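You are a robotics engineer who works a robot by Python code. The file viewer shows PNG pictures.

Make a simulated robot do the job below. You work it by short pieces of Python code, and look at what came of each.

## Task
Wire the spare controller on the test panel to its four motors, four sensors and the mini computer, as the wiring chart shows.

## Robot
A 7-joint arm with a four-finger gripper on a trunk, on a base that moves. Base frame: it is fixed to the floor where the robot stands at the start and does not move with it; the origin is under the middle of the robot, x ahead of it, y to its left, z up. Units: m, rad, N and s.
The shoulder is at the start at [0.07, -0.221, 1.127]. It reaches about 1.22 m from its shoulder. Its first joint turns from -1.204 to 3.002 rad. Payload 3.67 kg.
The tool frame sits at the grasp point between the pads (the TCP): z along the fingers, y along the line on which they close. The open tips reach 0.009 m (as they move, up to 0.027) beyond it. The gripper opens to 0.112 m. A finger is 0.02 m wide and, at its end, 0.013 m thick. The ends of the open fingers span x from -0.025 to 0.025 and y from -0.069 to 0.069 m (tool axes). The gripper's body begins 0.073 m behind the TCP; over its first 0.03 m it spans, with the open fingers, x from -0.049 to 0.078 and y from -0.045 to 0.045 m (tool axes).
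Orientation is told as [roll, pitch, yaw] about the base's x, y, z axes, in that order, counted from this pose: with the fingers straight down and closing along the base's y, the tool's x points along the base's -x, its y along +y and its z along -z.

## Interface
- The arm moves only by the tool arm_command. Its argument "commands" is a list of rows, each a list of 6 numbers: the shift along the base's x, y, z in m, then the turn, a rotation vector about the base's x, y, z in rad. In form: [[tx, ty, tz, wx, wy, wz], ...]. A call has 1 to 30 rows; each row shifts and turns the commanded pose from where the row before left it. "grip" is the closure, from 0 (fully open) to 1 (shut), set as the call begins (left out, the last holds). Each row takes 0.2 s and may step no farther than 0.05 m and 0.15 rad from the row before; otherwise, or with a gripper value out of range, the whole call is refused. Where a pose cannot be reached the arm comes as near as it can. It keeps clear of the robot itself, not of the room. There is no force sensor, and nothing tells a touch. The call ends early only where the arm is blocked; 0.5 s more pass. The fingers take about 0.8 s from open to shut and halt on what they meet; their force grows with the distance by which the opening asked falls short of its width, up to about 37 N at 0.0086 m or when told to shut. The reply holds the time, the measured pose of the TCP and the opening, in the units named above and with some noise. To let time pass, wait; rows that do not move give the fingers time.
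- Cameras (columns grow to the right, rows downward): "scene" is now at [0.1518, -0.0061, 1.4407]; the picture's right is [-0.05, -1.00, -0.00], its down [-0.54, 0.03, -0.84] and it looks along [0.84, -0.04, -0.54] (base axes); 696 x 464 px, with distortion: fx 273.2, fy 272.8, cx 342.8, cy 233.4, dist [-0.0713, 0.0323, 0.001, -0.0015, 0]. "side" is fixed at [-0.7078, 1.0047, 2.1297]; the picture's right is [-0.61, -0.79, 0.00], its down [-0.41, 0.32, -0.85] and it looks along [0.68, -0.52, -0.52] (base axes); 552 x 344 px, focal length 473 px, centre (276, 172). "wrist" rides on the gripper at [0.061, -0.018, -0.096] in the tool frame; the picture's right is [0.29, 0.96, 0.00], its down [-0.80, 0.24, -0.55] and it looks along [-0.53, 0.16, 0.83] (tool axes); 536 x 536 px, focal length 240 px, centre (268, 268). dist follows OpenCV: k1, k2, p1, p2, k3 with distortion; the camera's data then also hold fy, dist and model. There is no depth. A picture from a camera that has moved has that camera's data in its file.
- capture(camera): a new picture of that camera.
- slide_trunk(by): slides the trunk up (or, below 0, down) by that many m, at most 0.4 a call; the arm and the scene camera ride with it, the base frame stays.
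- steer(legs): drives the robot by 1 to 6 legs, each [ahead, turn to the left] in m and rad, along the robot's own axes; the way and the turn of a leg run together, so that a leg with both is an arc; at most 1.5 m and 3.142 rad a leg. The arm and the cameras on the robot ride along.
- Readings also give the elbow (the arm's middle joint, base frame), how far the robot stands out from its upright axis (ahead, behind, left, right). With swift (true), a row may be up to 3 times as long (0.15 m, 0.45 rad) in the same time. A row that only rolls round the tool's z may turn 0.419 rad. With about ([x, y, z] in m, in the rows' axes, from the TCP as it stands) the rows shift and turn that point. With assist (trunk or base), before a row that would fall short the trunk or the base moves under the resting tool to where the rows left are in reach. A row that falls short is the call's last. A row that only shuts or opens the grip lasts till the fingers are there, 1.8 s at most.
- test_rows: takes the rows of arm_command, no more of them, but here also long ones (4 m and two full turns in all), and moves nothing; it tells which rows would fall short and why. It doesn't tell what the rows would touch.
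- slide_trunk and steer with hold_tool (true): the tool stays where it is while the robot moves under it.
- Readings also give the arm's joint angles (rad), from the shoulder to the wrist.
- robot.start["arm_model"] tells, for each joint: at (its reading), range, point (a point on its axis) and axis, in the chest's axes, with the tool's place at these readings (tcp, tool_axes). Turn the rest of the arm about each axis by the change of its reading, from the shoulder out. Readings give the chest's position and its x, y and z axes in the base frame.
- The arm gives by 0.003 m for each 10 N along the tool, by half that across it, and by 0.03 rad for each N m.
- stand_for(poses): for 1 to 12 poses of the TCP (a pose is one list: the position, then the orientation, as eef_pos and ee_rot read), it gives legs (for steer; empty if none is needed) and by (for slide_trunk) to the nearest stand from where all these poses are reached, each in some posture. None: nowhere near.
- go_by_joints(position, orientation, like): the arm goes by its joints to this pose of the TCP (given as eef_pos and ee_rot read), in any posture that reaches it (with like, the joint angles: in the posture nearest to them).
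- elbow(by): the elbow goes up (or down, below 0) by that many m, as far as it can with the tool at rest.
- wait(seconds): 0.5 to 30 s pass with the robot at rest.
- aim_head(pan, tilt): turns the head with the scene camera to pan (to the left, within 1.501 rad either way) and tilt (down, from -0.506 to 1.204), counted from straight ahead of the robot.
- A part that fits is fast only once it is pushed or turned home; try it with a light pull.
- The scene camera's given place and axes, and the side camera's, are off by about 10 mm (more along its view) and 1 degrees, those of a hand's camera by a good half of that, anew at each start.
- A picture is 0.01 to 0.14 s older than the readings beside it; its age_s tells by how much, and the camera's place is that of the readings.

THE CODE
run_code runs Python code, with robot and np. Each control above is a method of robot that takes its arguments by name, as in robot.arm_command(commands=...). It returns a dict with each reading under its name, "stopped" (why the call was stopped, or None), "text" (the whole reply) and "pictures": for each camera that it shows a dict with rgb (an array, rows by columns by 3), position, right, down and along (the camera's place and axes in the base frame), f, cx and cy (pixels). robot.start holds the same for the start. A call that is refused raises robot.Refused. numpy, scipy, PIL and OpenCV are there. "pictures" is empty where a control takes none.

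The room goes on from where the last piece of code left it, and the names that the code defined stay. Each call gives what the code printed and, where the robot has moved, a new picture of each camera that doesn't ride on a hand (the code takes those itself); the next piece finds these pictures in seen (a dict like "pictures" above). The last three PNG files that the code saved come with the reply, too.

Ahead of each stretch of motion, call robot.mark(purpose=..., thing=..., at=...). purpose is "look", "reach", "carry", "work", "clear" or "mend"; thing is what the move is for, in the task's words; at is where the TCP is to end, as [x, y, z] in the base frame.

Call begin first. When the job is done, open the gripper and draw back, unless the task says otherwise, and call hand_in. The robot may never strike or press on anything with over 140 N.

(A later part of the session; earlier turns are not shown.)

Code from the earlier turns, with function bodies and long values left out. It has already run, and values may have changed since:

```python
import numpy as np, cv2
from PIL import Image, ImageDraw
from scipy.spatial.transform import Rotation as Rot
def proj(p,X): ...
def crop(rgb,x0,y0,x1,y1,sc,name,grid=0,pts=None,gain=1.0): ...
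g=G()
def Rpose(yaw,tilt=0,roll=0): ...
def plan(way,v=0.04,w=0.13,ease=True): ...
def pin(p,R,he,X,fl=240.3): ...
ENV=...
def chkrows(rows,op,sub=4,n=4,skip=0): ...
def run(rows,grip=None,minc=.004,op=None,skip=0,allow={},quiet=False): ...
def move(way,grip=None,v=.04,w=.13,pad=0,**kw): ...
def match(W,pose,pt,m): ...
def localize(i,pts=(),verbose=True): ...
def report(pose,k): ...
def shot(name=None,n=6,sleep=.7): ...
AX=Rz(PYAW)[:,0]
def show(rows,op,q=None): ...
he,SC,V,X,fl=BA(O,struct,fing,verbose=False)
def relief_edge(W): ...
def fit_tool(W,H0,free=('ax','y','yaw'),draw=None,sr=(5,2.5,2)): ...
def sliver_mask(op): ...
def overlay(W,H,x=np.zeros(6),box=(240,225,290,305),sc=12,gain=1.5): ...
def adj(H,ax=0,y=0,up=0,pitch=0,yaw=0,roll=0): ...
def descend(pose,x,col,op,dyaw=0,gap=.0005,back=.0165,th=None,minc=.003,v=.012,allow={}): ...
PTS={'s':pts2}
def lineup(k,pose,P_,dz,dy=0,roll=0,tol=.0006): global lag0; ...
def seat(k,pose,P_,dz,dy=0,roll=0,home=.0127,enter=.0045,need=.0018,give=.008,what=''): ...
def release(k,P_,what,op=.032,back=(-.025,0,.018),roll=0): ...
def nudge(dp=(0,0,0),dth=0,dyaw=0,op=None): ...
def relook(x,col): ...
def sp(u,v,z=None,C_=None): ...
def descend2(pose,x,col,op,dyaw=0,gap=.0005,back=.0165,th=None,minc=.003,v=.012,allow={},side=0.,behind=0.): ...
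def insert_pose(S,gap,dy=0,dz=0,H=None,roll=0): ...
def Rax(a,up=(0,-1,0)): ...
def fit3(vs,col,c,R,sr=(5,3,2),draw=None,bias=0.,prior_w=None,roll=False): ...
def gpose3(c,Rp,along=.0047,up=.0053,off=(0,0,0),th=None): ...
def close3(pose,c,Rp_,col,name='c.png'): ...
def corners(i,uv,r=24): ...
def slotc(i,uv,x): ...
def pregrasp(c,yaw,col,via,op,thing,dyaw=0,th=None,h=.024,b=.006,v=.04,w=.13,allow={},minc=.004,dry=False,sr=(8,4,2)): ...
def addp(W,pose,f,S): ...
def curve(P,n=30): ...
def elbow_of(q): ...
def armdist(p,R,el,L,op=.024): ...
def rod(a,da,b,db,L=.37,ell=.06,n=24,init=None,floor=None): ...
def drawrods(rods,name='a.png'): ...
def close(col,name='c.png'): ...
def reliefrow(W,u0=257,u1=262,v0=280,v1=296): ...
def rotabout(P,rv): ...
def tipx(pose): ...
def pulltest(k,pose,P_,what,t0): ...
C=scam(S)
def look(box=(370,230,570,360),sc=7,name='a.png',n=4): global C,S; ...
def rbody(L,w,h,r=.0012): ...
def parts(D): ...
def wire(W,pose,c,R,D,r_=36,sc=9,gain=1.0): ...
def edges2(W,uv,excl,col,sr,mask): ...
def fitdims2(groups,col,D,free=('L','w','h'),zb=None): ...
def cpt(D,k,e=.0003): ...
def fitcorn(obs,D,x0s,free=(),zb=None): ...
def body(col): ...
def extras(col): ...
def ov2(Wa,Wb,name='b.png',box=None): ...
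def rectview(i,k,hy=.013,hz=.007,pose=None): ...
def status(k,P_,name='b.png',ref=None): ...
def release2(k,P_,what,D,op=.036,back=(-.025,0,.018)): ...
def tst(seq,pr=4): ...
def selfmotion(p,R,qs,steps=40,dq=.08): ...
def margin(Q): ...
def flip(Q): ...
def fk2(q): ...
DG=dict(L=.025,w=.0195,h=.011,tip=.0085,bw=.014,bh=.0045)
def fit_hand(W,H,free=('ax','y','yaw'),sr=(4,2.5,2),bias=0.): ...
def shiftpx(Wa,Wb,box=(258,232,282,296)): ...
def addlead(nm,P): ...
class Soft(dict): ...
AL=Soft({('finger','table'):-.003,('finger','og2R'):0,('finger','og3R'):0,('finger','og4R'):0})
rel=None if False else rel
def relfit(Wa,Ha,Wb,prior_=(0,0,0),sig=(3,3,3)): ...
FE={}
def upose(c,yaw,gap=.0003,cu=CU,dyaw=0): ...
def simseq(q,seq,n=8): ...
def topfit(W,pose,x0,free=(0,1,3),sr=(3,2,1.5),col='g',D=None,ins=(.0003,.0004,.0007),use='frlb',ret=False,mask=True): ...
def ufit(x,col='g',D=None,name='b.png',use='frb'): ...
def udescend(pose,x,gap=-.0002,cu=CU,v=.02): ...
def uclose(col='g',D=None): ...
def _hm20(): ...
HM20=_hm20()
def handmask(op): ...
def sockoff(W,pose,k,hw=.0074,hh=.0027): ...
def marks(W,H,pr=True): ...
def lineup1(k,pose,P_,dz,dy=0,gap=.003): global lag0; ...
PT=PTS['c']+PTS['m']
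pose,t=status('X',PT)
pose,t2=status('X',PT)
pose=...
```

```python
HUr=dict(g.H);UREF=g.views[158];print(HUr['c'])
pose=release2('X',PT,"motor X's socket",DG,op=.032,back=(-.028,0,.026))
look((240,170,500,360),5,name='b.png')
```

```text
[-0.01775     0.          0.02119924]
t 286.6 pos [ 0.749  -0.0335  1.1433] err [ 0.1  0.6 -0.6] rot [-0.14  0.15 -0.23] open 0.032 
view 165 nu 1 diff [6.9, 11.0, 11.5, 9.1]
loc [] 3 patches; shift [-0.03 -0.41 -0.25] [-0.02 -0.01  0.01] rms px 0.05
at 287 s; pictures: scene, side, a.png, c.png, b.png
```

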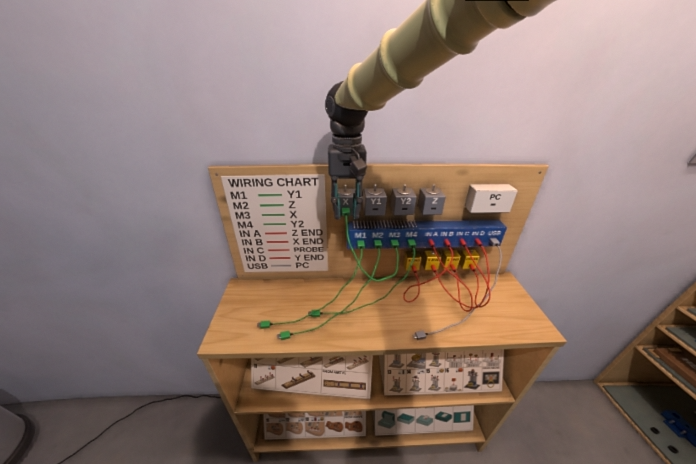

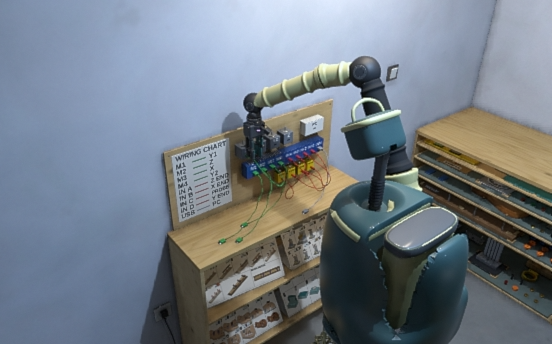

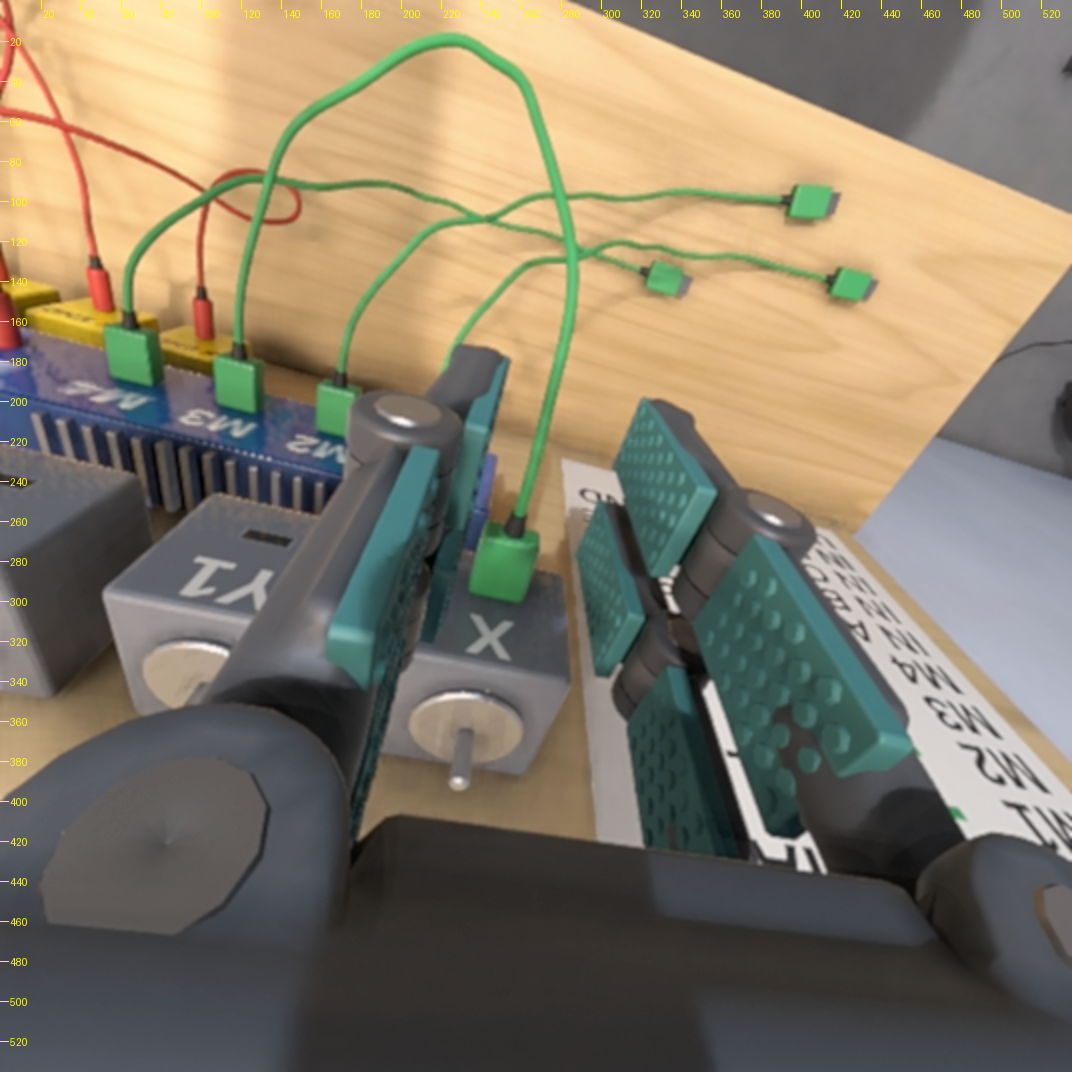

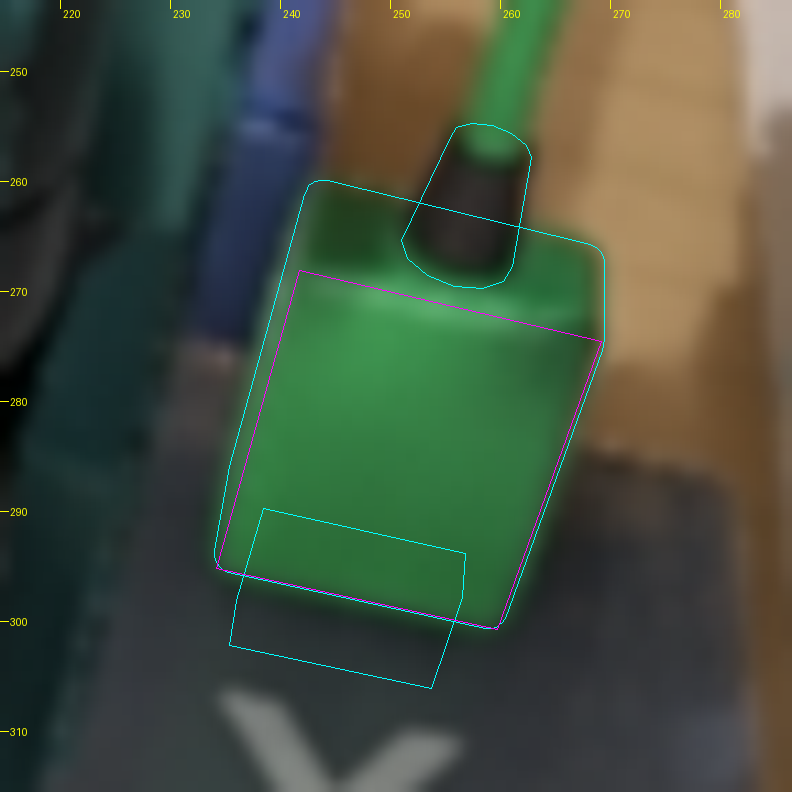

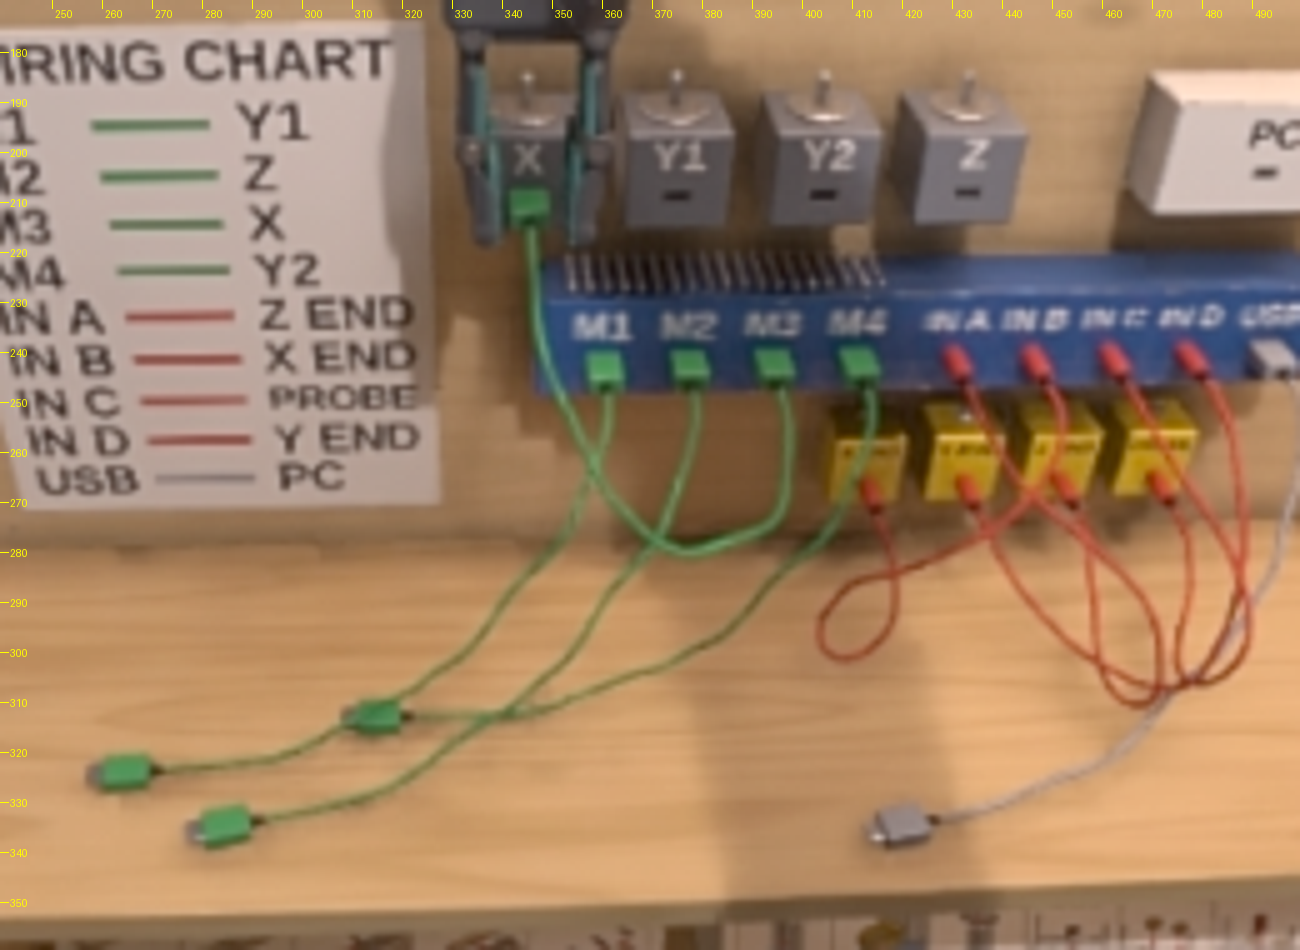

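```python
def loopfit(a,b,pts_scene,pts_wrist,W,pose,L=.37):
    P0=rod(rel(a),-AX,rel(b),-AX,L=L,ell=.075)
    return P0
for ell in (.06,.08,.1):
    Pl=rod(rel('M3'),-AX,rel('X'),-AX,ell=ell);uv=pin(*pose,he,Pl);j=uv[:,1].argmin();us=proj(C,Pl) if True else None
    us=np.array(us);k=us[:,1].argmax();print(ell,uv[j].round(0),us[k].round(0),Pl[:,0].min().round(3),Pl[:,2].min().round(3))
```

```text
0.06 [189. 111.] [371. 282.] 0.716 0.916
0.08 [226.  75.] [370. 283.] 0.681 0.941
0.1 [226.  36.] [376. 280.] 0.66 0.962
at 287 s; pictures: none, as the robot has not moved
```

```python
Pl=rod(rel('M3'),-AX,rel('X'),-AX,ell=.11);addlead('l3',Pl);print(Pl[::3].round(3))
x=np.r_[FE['g3L'][0]+[.001,0,0],FE['g3L'][1],0,0]
p1,R1=upose(x[:3],x[3])
way=[(np.array([.705,.04,1.125]),Rpose(24,0)),(np.array([.655,.105,.98]),Rpose(74,0)),(p1+[0,0,.03],R1)]
rows=plan(way,.045,.14);q0=np.array(g.last['joint angles']);show(rows,.032,q0)
robot.mark(purpose='reach',thing="free plug of M2's green lead (for motor Z)",at=p1.tolist())
r=run(rows,grip=1-.028/.112,allow=AL)
W,pose,x=ufit(x,use='frl');crop(W['rgb'],0,0,536,536,2,'a.png',20,gain=1.2)
```

```text
[[ 0.788 -0.179  0.982]
 [ 0.742 -0.175  0.976]
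 [ 0.7   -0.157  0.97 ]
 [ 0.668 -0.126  0.975]
 [ 0.655 -0.088  0.997]
 [ 0.665 -0.058  1.03 ]
 [ 0.693 -0.041  1.062]
 [ 0.731 -0.035  1.087]
 [ 0.776 -0.035  1.097]]
14 every row is in reach [(('finger', 'plugX'), 15, 1), (('finger', 'l3_21'), 15, 2), (('finger', 'og3L'), 19, 14)]
[[ 2.61  0.08  0.49  1.63 -0.35 -1.08  0.49  0.  ]
 [ 2.58  0.07  0.63  1.7  -0.43 -1.05  0.27  0.  ]
 [ 2.5   0.07  0.71  1.76 -0.55 -0.98  0.03  0.  ]
 [ 2.38  0.05  0.76  1.82 -0.71 -0.88 -0.22  0.  ]
 [ 2.23  0.02  0.74  1.84 -0.89 -0.77 -0.46  0.  ]]
clear [('finger/plugX', 15.0, 1), ('finger/l3_21', 15.4, 2), ('finger/og3L', 18.8, 14)] rows 14
t 289.8 pos [0.636  0.1178 0.857 ] err [-2.9  0.4 -0.1] rot [0.21 0.1  0.03] open 0.028 ('q', [2.203, 0.002, 0.733, 1.845, -0.92, -0.74, -0.496], 'el', [0.5075, -0.1981, 1.4174], 'ch', [-0.0001, -0.0008, 1.1326])
view 166 nu 1 diff [3.5, 7.2, 1.5, 5.0]
topfit [0.6357 0.1358 0.8062] [101.4   0.    0. ] {'f': (11, -0.01), 'r': (11, 0.21), 'l': (11, 0.19)}
centre in tool [-16.82  -2.94  50.78] dyaw 0.9 tilt 0.25 cmd z 0.8571 est z 0.8569
at 290 s; pictures: scene, side, b.png, a.png
```

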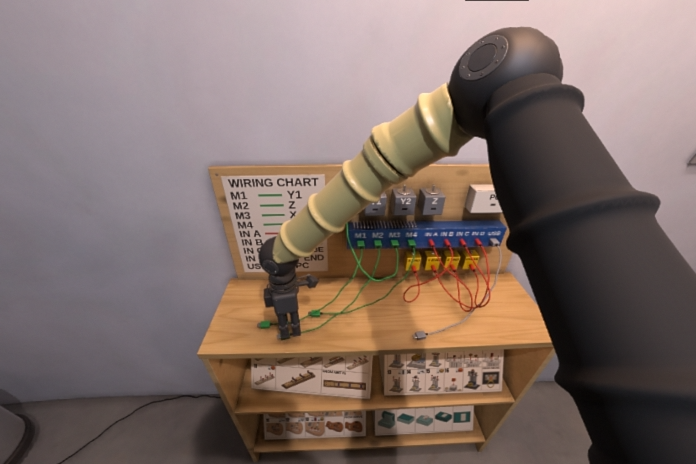

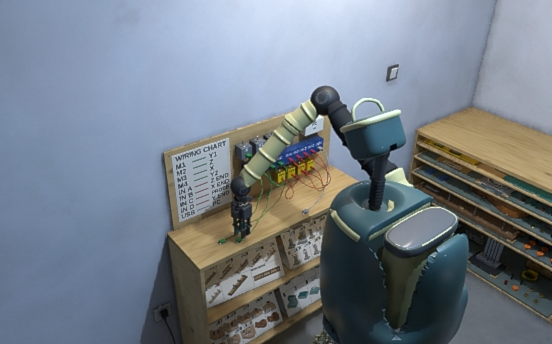

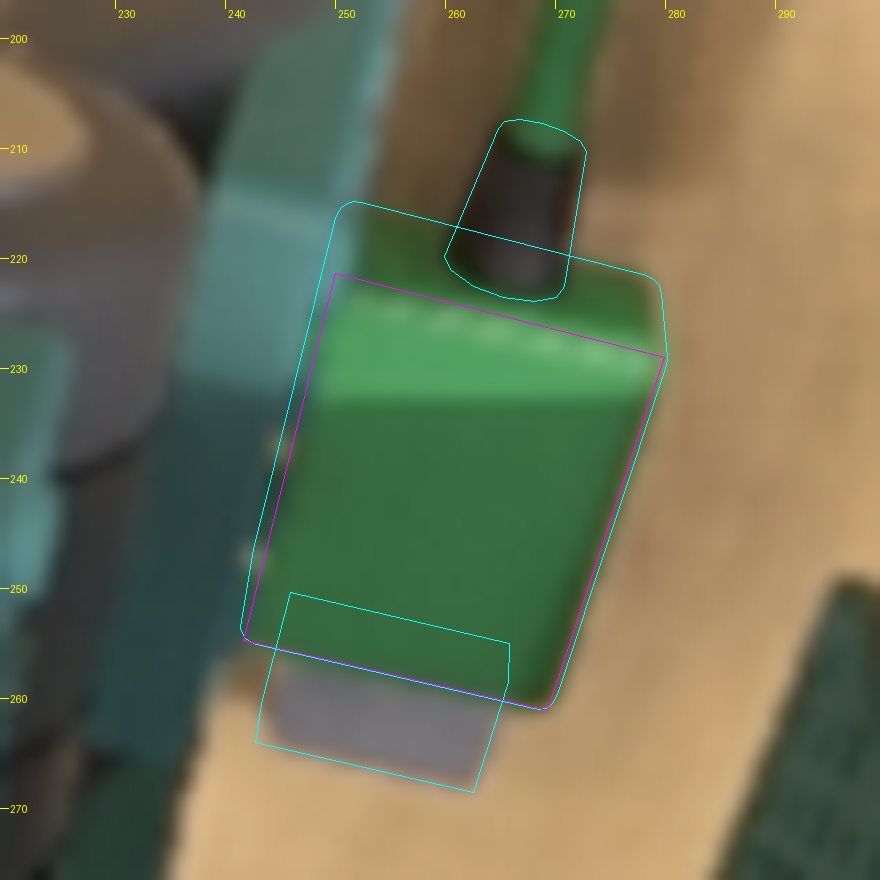

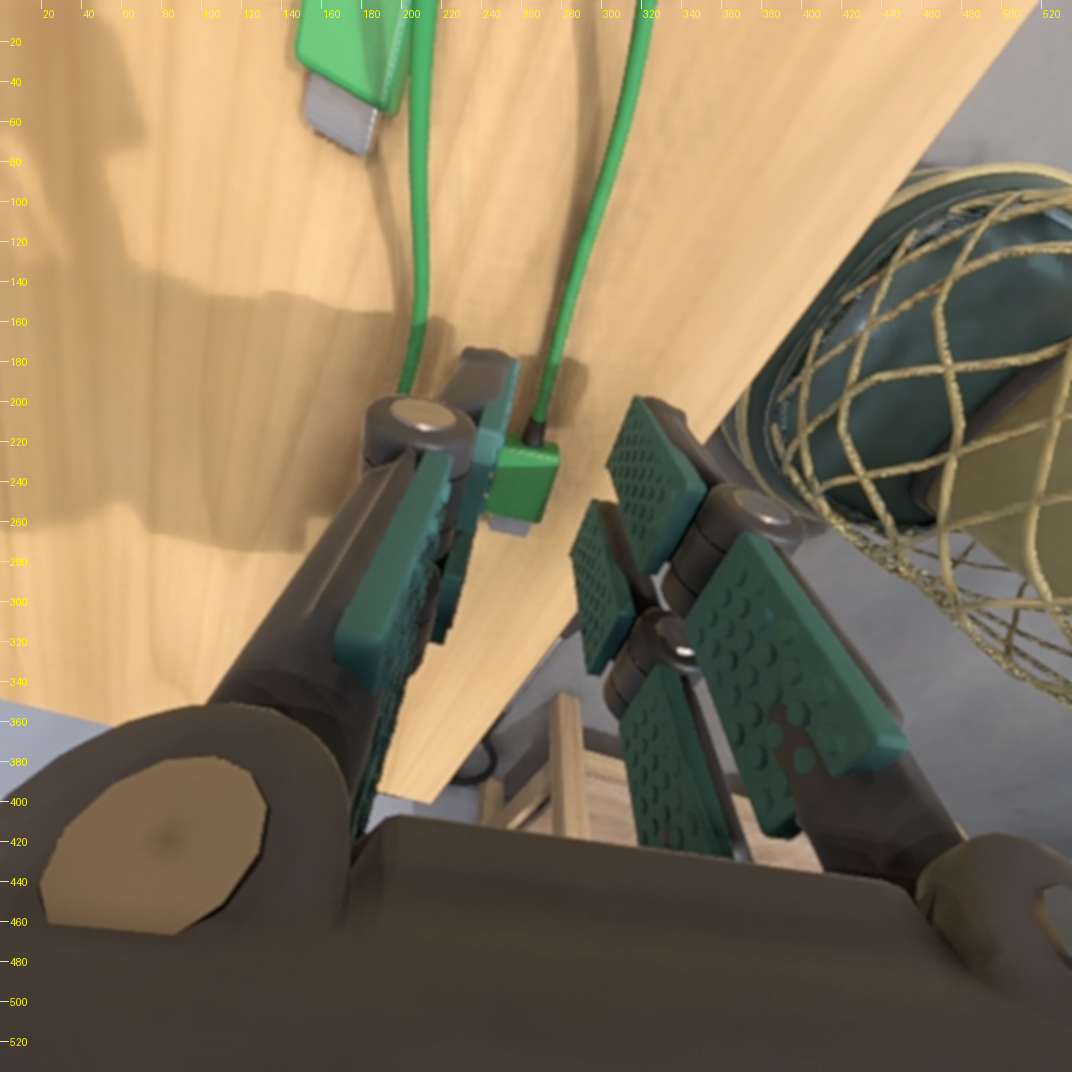

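```python
def udescend(pose,x,zc=.8264,cu=.0182,v=.015):
    pt,Rt=upose(x[:3],x[3],0,cu);dR=Rot.from_rotvec(.8*Rot.from_matrix(Rt@pose[1].T).as_rotvec()).as_matrix()
    pc=g.p+pt-pose[0];pc[2]=zc;Rc=dR@g.R
    return move([(pc+[0,0,.015],Rc),(pc,Rc)],v=v,allow=AL,minc=.002)
del ENV['og3L']
r=udescend(pose,x)
W,pose,x=ufit(x,use='frl')
```

```text
clear [('finger/table', -0.5, 4), ('finger/l1_15', 19.1, 2), ('finger/cab', 20.0, 4)] rows 4
t 290.8 pos [0.6411 0.117  0.8281] err [-1.1  0.2  1.7] rot [ 0.05 -0.16  0.07] open 0.028 ('q', [2.169, -0.026, 0.7, 1.829, -0.946, -0.703, -0.496], 'el', [0.5158, -0.1841, 1.403], 'ch', [-0.0002, -0.0007, 1.1327])
view 167 nu 1 diff [6.6, 4.1, 1.5, 1.1]
topfit [0.6366 0.1355 0.8062] [101.1   0.    0. ] {'f': (11, 0.02), 'r': (11, -0.29), 'l': (11, -0.3)}
centre in tool [-19.16   1.17  21.26] dyaw -0.2 tilt 0.25 cmd z 0.8264 est z 0.8275
at 291 s; pictures: scene, side, b.png
```

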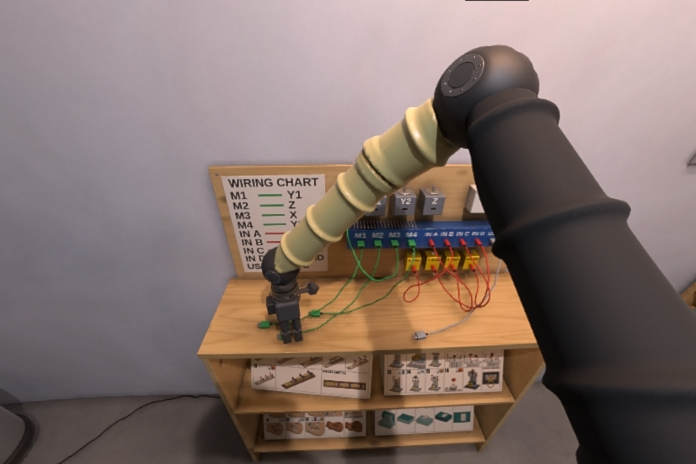

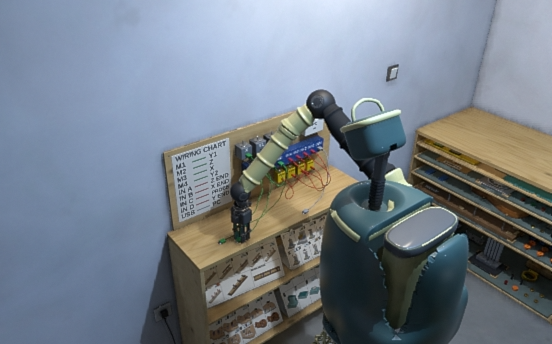

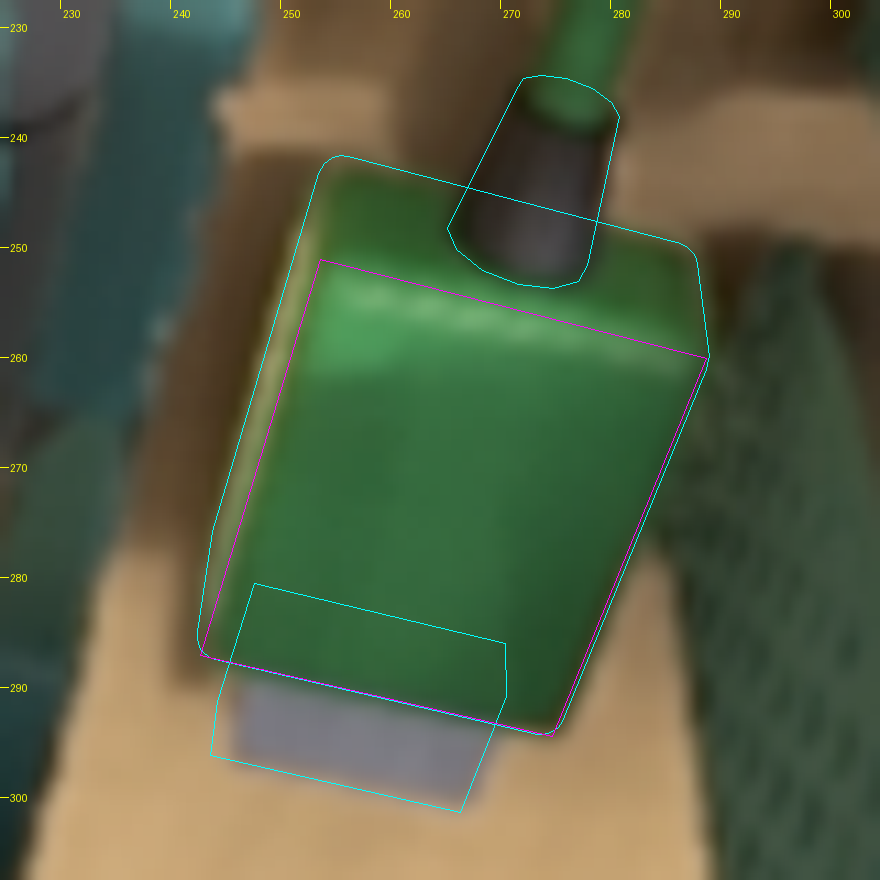

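```python
def uH(W,c0,Href=HUr,ref=None,pr=True):
    """in-hand pose: as the reference grasp, shifted along the plug by the marks in the picture"""
    H=dict(Href,c=np.array([c0,0,Href['c'][2]]));o0=marks(ref or UREF,Href,False)
    for it in range(2):
        o=marks(W,H,False);d=np.median([o[k]-o0[k] for k in('front','hl','relief')]);H=adj(H,ax=d)
    o=marks(W,H,False);print('H c',(H['c']*1e3).round(2),'vs ref',{k:round(float(o[k]-o0[k]),2) for k in o});return H
uclose();g.H=uH(g.ref,g.H['c'][0]+.0003)
for k in [k for k in ENV if k.startswith('l2')]: del ENV[k]
pi_,Ri_=insert_pose(X['Z'],.025,dz=0);print(pi_)
way=[(g.p+[-.002,-.004,.04],g.R),(np.array([.615,.03,.92]),Rpose(72,0)),(np.array([.595,-.13,.945]),Rpose(36,0)),(np.array([.63,-.25,1.03]),Rpose(9,0)),(np.array([.695,-.2745,1.108]),Rpose(0,0)),(pi_,Ri_)]
rows=plan(way,.04,.13);q0=np.array(g.last['joint angles']);show(rows,.02,q0)
print([(k,round(v[0]*1e3),v[1]) for k,v in chkrows(rows,.02)[0][:10]])
```

```text
t 291.3 pos [0.6409 0.1168 0.8278] err [-1.3  0.   1.4] rot [ 0.14 -0.03  0.36] open 0.0198 
view 168 nu 1 diff [5.2, 10.8, 3.3, 8.1]
[-19.15588999   0.          21.25988194] [[-1.     0.     0.002]
 [ 0.     1.     0.   ]
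 [-0.002  0.    -1.   ]]
H c [-18.76   0.    21.2 ] vs ref {'front': -0.3, 'hl': 0.0, 'relief': 0.2, 'tip': -0.4}
[ 0.7435675  -0.27430439  1.11796792]
19 every row is in reach [(('palm', 'l3_12'), -1, 9), (('knuckle', 'l3_12'), 5, 9), (('palm', 'l3_9'), 6, 9)]
[[ 2.2   0.    0.73  1.84 -0.92 -0.74 -0.51  0.  ]
 [ 2.34  0.06  0.68  1.94 -0.82 -0.73 -0.29  0.  ]
 [ 2.47  0.13  0.56  2.07 -0.74 -0.66 -0.06  0.  ]
 [ 2.57  0.2   0.38  2.16 -0.68 -0.61  0.12  0.  ]
 [ 2.7   0.31  0.22  2.13 -0.59 -0.7   0.21  0.  ]
 [ 2.77  0.34  0.16  1.96 -0.48 -0.9   0.28  0.  ]
 [ 2.68  0.31  0.19  1.72 -0.42 -1.03  0.27  0.  ]]
[(('palm', 'l3_12'), -1, 9), (('knuckle', 'l3_12'), 5, 9), (('palm', 'l3_9'), 6, 9), (('finger', 'table'), 6, 1), (('palm', 'l3_15'), 7, 8), (('box', 'l3_12'), 7, 10), (('knuckle', 'l3_9'), 11, 9), (('box', 'l3_15'), 17, 9), (('cam', 'l3_15'), 22, 5), (('cam', 'l3_12'), 22, 5)]
at 291 s; pictures: scene, side, c.png
```

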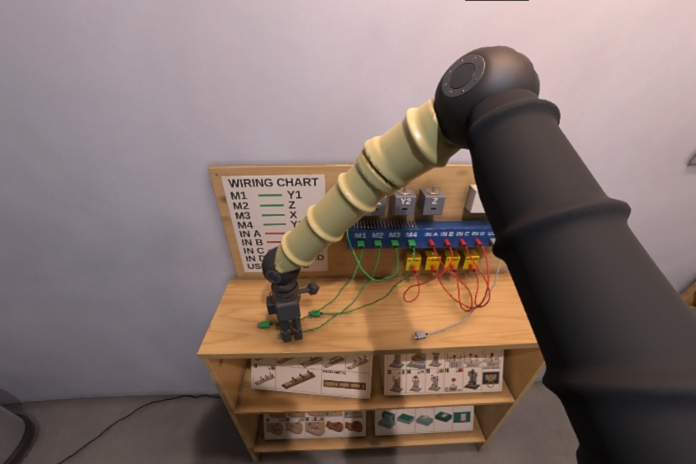

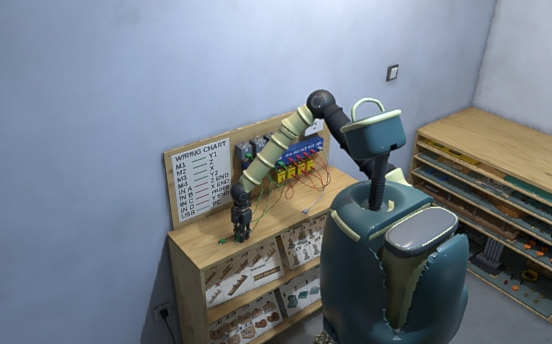

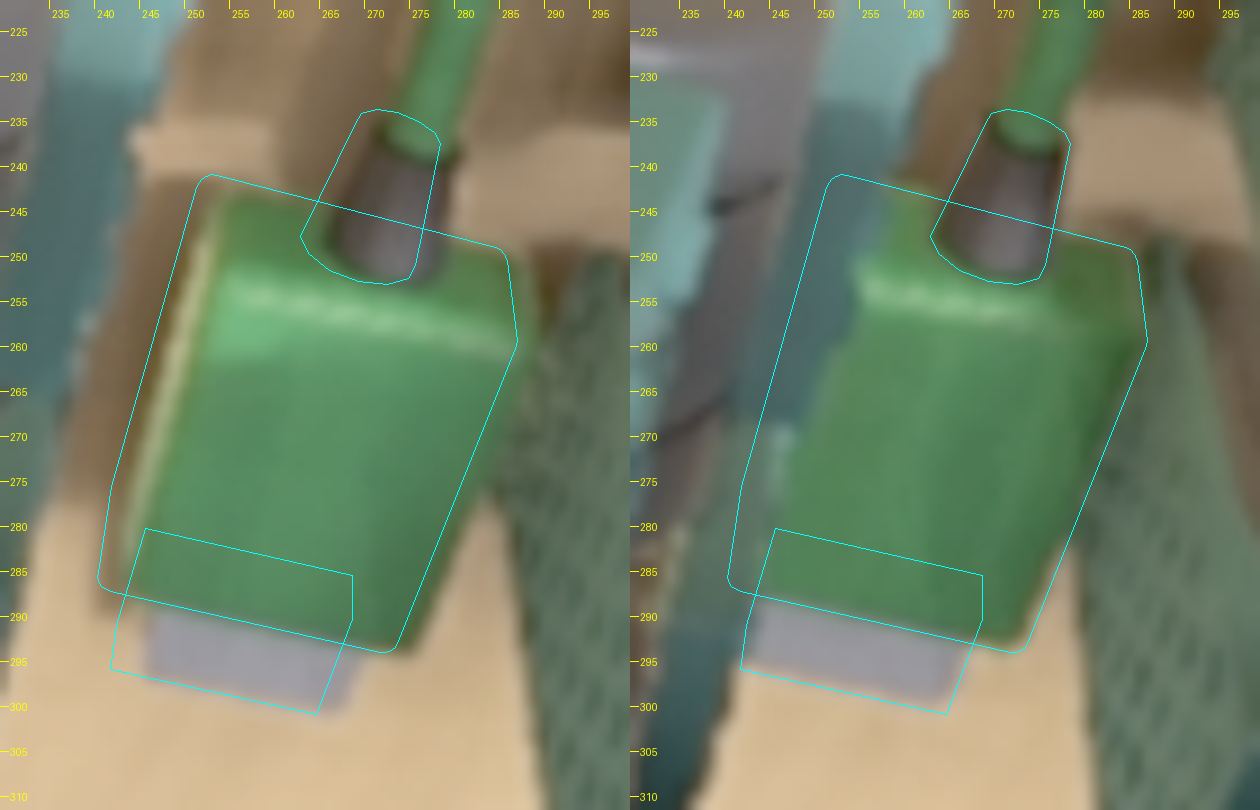

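```python
way=[(g.p+[-.003,-.004,.04],g.R),(np.array([.60,.03,.92]),Rpose(70,0)),(np.array([.578,-.12,.945]),Rpose(34,0)),(np.array([.625,-.255,1.03]),Rpose(8,0)),(np.array([.695,-.2745,1.108]),Rpose(0,0)),(pi_,Ri_)]
rows=plan(way,.04,.13);show(rows,.02)
robot.mark(purpose='carry',thing="plug of M2's green lead to motor Z",at=pi_.tolist())
r=run(rows,allow=AL,minc=.002)
PT=PTS['c']+PTS['m']
W=shot('a.png');pose=localize(len(g.views)-1,PT);Hn=uH(W,g.H['c'][0]);report(pose,'Z');ov2(g.ref,W,'b.png');sockoff(W,pose,'Z')
```

```text
20 every row is in reach [(('finger', 'table'), 6, 1), (('palm', 'l3_12'), 17, 9), (('palm', 'l3_9'), 22, 10)]
clear [('finger/table', 6.1, 1), ('palm/l3_12', 16.8, 9), ('palm/l3_9', 21.5, 10)] rows 20
t 295.7 pos [ 0.7446 -0.2732  1.1174] err [ 1.   1.1 -0.6] rot [-0.12 -0.15 -0.03] open 0.0198 ('q', [2.67, 0.318, 0.202, 1.724, -0.44, -1.028, 0.283], 'el', [0.3273, -0.3767, 1.5574], 'ch', [-0.0002, -0.0011, 1.1323])
view 169 nu 1 diff [9.8, 0.9, 6.8, 1.4]
loc [] 6 patches; shift [-0.54  0.09  0.13] [0.07 0.01 0.02] rms px 0.13
H c [-18.86   0.    21.2 ] vs ref {'front': 0.0, 'hl': 0.05, 'relief': -0.1, 'tip': -2.4}
tip vs Z mm [-24.79   0.84  -0.34] deg [-0.02 -0.16  0.05]
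Z offset y,z mm [0.9  0.03] size 13.3 4.65
at 296 s; pictures: scene, side, a.png, b.png
```

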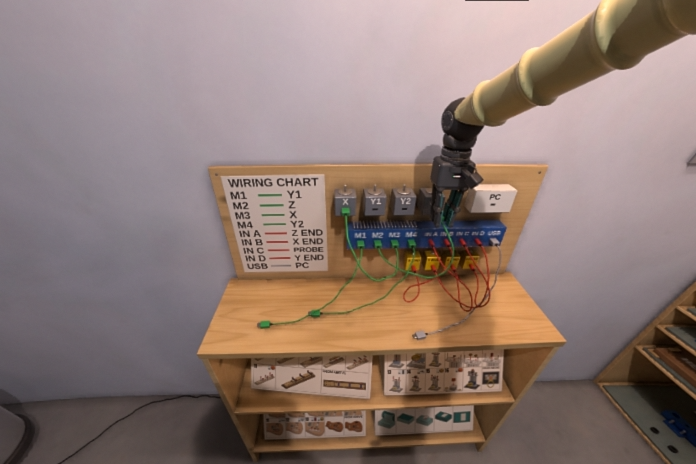

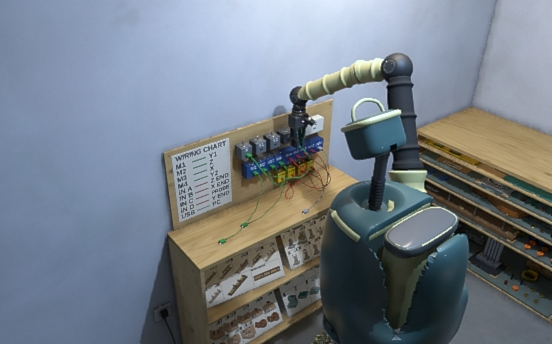

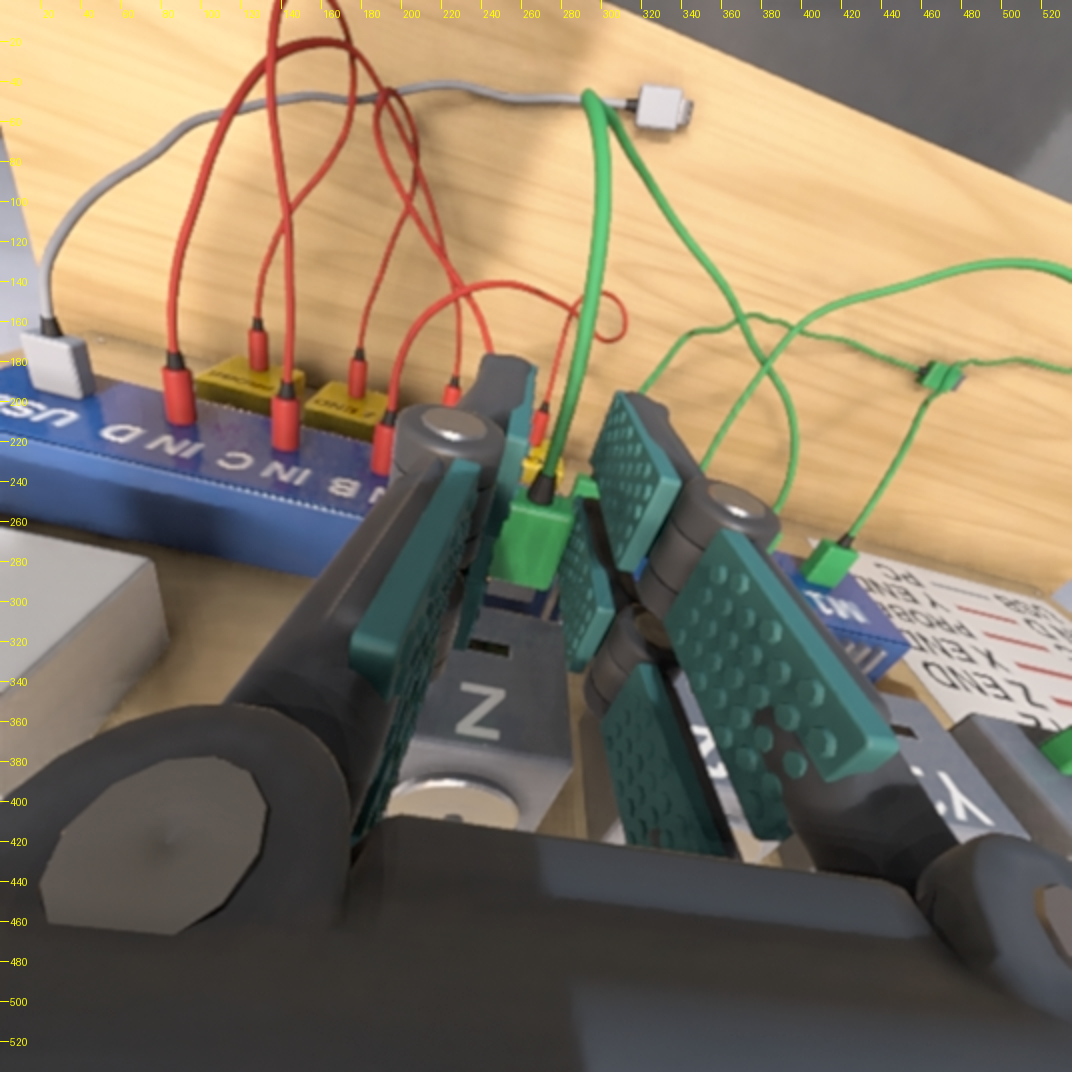

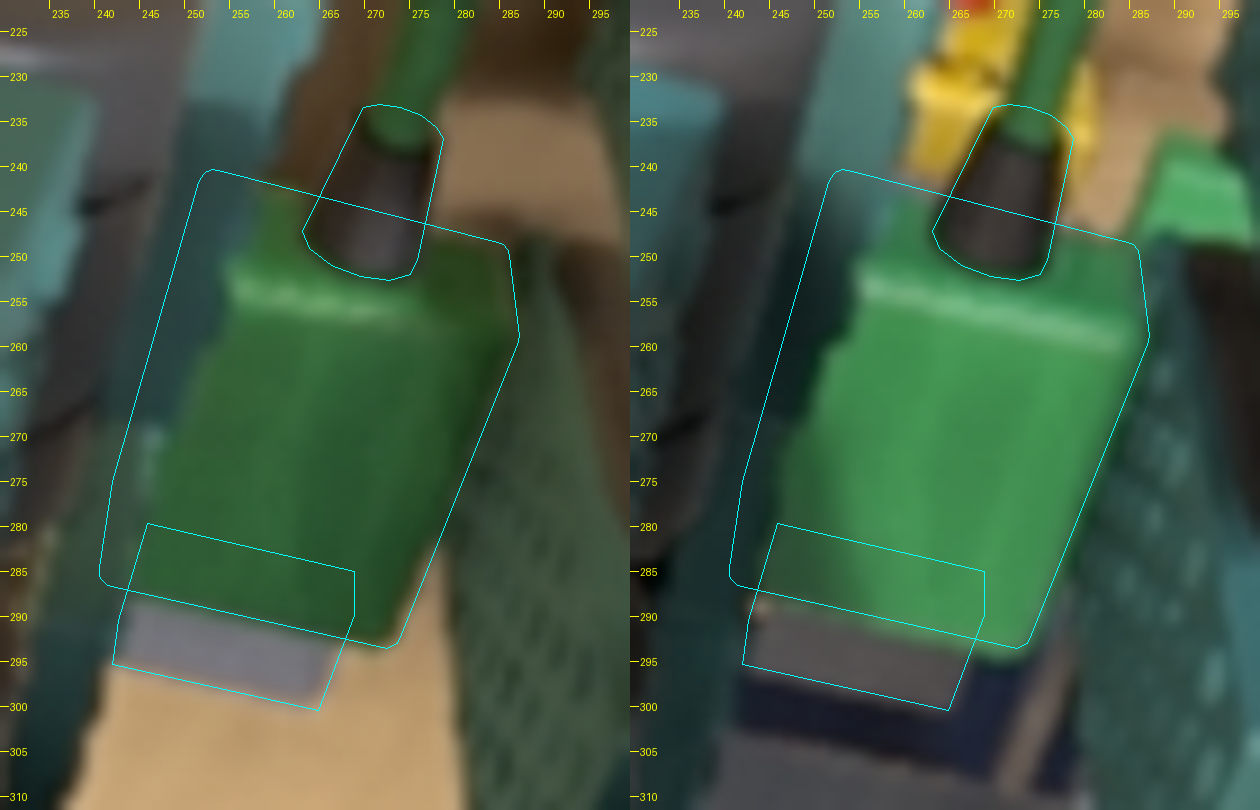

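```python
i=len(g.views)-1
Image.fromarray(np.hstack([rectview(i,'Z'),rectview(158,'X'),rectview(154,'Z')])).save('b.png')
print([ (p[0].round(3), None if match(W,pose,p,HM20) is None else (match(W,pose,p,HM20)-pin(*pose,he,p[0][None])[0]).round(2)) for p in PT if match(W,pose,p,HM20) is not None])
```

```text
[(array([ 0.82 , -0.346,  1.007]), array([0.32, 0.02])), (array([ 0.82 , -0.394,  1.007]), array([-0.  ,  0.06])), (array([ 0.82 , -0.376,  1.007]), array([ 0.1 , -0.03])), (array([ 0.82 , -0.442,  1.007]), array([-0.19, -0.01])), (array([ 0.82 , -0.424,  1.007]), array([-0.05,  0.02])), (array([ 0.821, -0.088,  1.007]), array([-0.16, -0.05]))]
at 296 s; pictures: b.png
```

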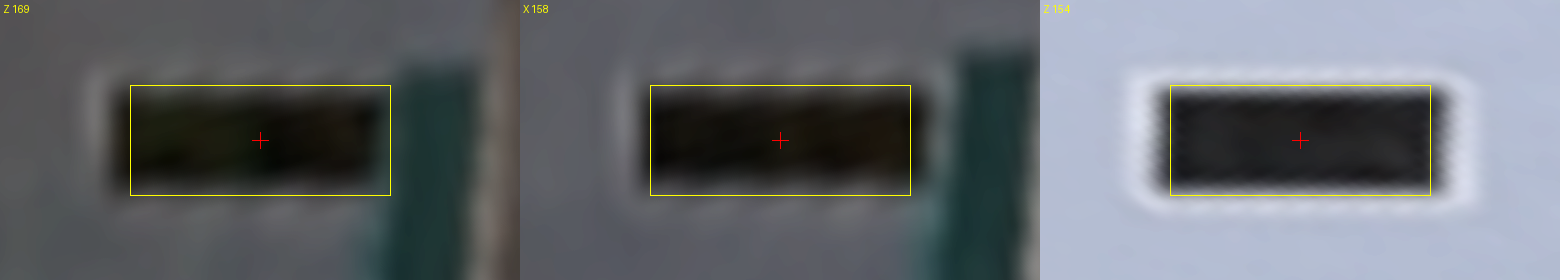

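```python
g.H=Hn
addp(W,pose,'m',X['Y2']);PT=PTS['c']+PTS['m']
robot.mark(purpose='carry',thing="plug of M2's green lead to motor Z",at=insert_pose(X['Z'],.003)[0].tolist())
W,pose=lineup1('Z',pose,PT,-.0001,dy=.0006)
sockoff(W,pose,'Z')
ov2(g.views[i],W,'b.png');crop(W['rgb'],0,0,536,536,2,'a.png',20,gain=1.2)
```

```text
m 6
t 296.7 pos [ 0.7656 -0.2738  1.1185] err [0.3 0.8 0.2] rot [-0.13 -0.26  0.12] open 0.0198 
view 170 nu 1 diff [9.2, 10.1, 10.0, 14.8]
loc ['Y1'] 8 patches; shift [-0.41  0.49 -0.02] [ 0.07 -0.02  0.05] rms px 0.21
tip vs Z mm [-3.23  1.35  0.35] deg [-0.02 -0.19  0.09]
Z offset y,z mm [0.85 0.53] size 12.9 2.85
at 297 s; pictures: scene, side, b.png, a.png
```

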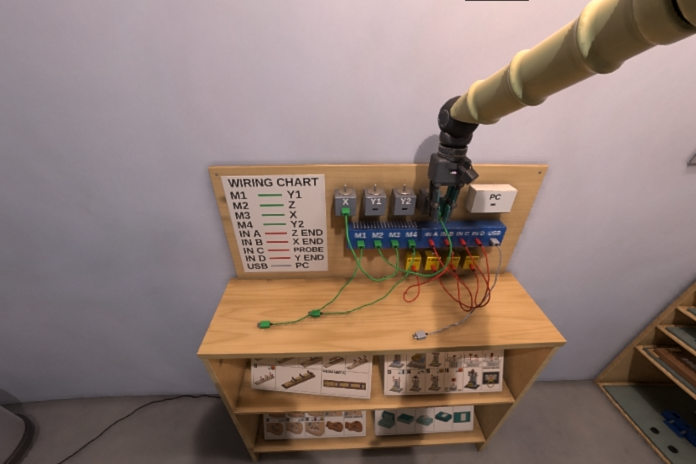

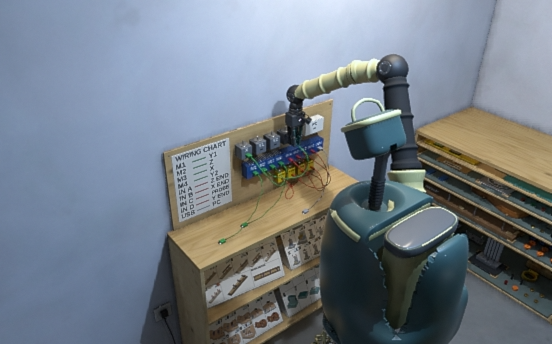

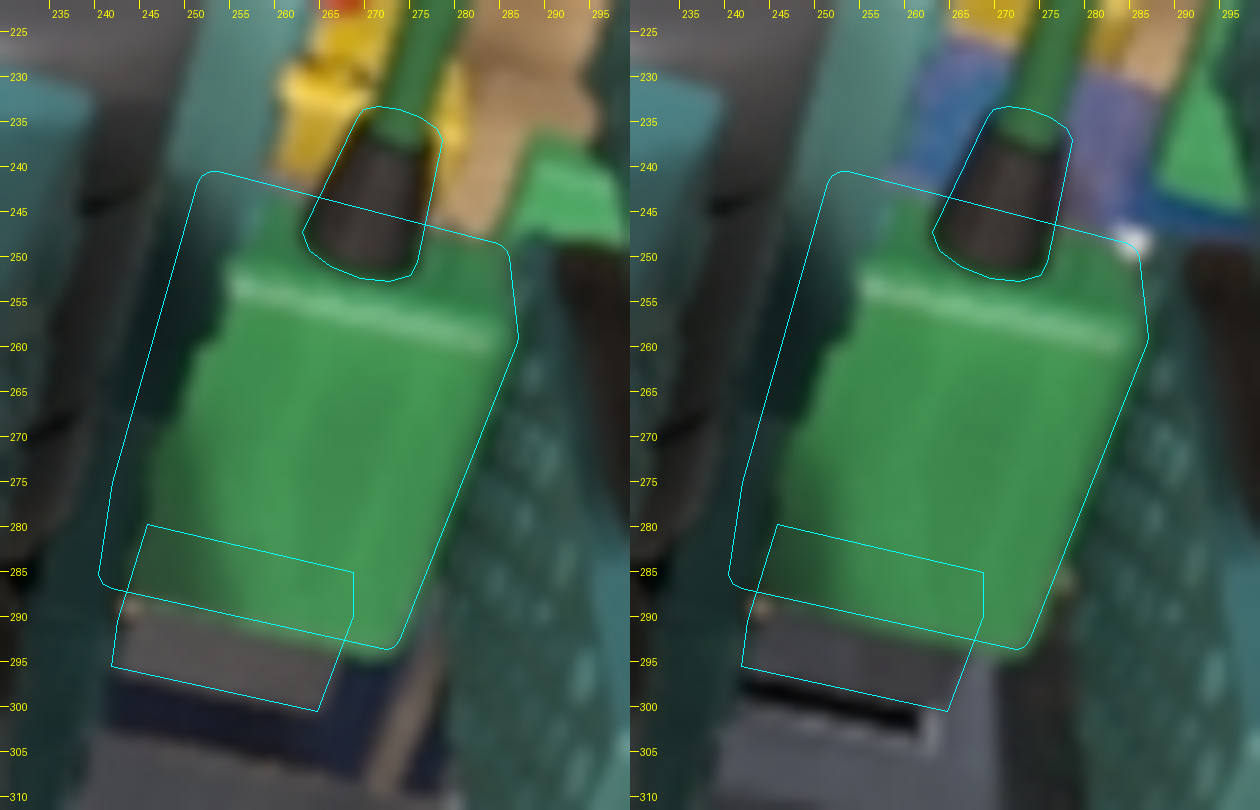

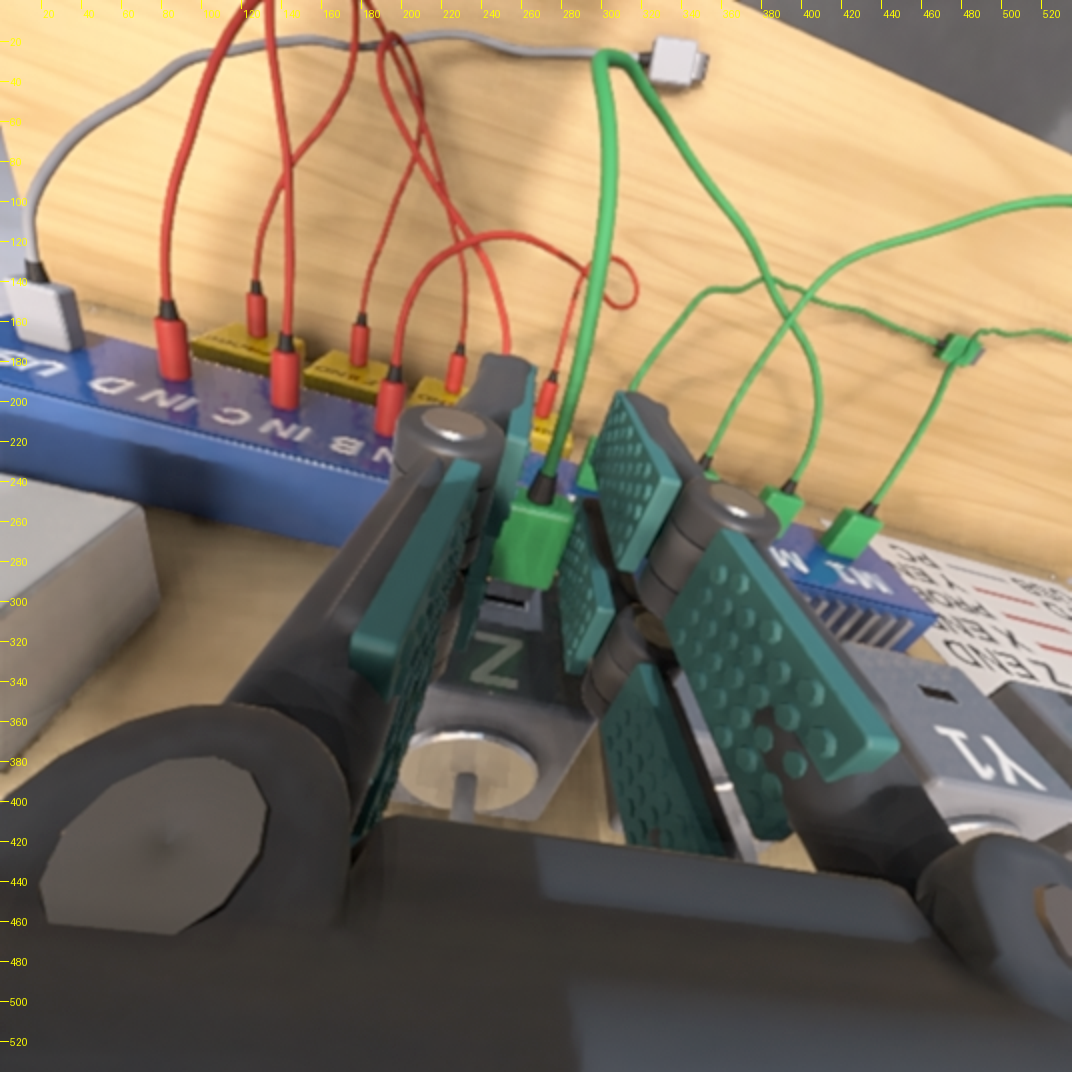

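```python
pose,ok=seat('Z',pose,PT,-.0001,dy=.0005,home=.008,enter=.005,need=.0012,give=.0076,what="motor Z's socket");print(ok)
```

```text
t 297.8 pos [ 0.7712 -0.2744  1.1186] err [-2.3  1.1  0.8] rot [ 0.05 -0.09  0.18] open 0.0198 
view 171 nu 1 diff [4.0, 2.7, 0.8, 4.3]
loc ['Y1'] 7 patches; shift [ 0.18 -0.81 -0.63] [ 0.03 -0.01 -0.01] rms px 0.28
tip vs Z mm [ 1.96 -0.38  0.24] deg [0.08 0.01 0.17]
give [ 3.   1.  -0.5]
t 298.9 pos [ 0.7765 -0.2749  1.119 ] err [-7.6  0.6  1.2] rot [0.05 0.71 0.06] open 0.0198 
view 172 nu 1 diff [1.6, 1.1, 2.5, 6.1]
loc ['Y1'] 7 patches; shift [-0.01  0.06 -0.27] [ 0.03 -0.02  0.01] rms px 0.34
tip vs Z mm [ 7.85 -0.33  0.1 ] deg [0.08 0.63 0.03]
give [ 7.5  0.8 -0.8]
t 299.8 pos [ 0.7775 -0.2741  1.1174] err [ 3.3  1.4 -0.4] rot [ 0.04 -0.38  0.01] open 0.0198 
view 173 nu 1 diff [4.1, 8.4, 6.7, 2.7]
loc ['Y1'] 7 patches; shift [-0.51 -0.41  0.27] [ 0.02 -0.01  0.01] rms px 0.3
tip vs Z mm [ 7.73 -0.24  0.21] deg [ 0.08 -0.33  0.01]
give [-2.   0.7 -0.2]
True
at 300 s; pictures: scene, side, b.png
```

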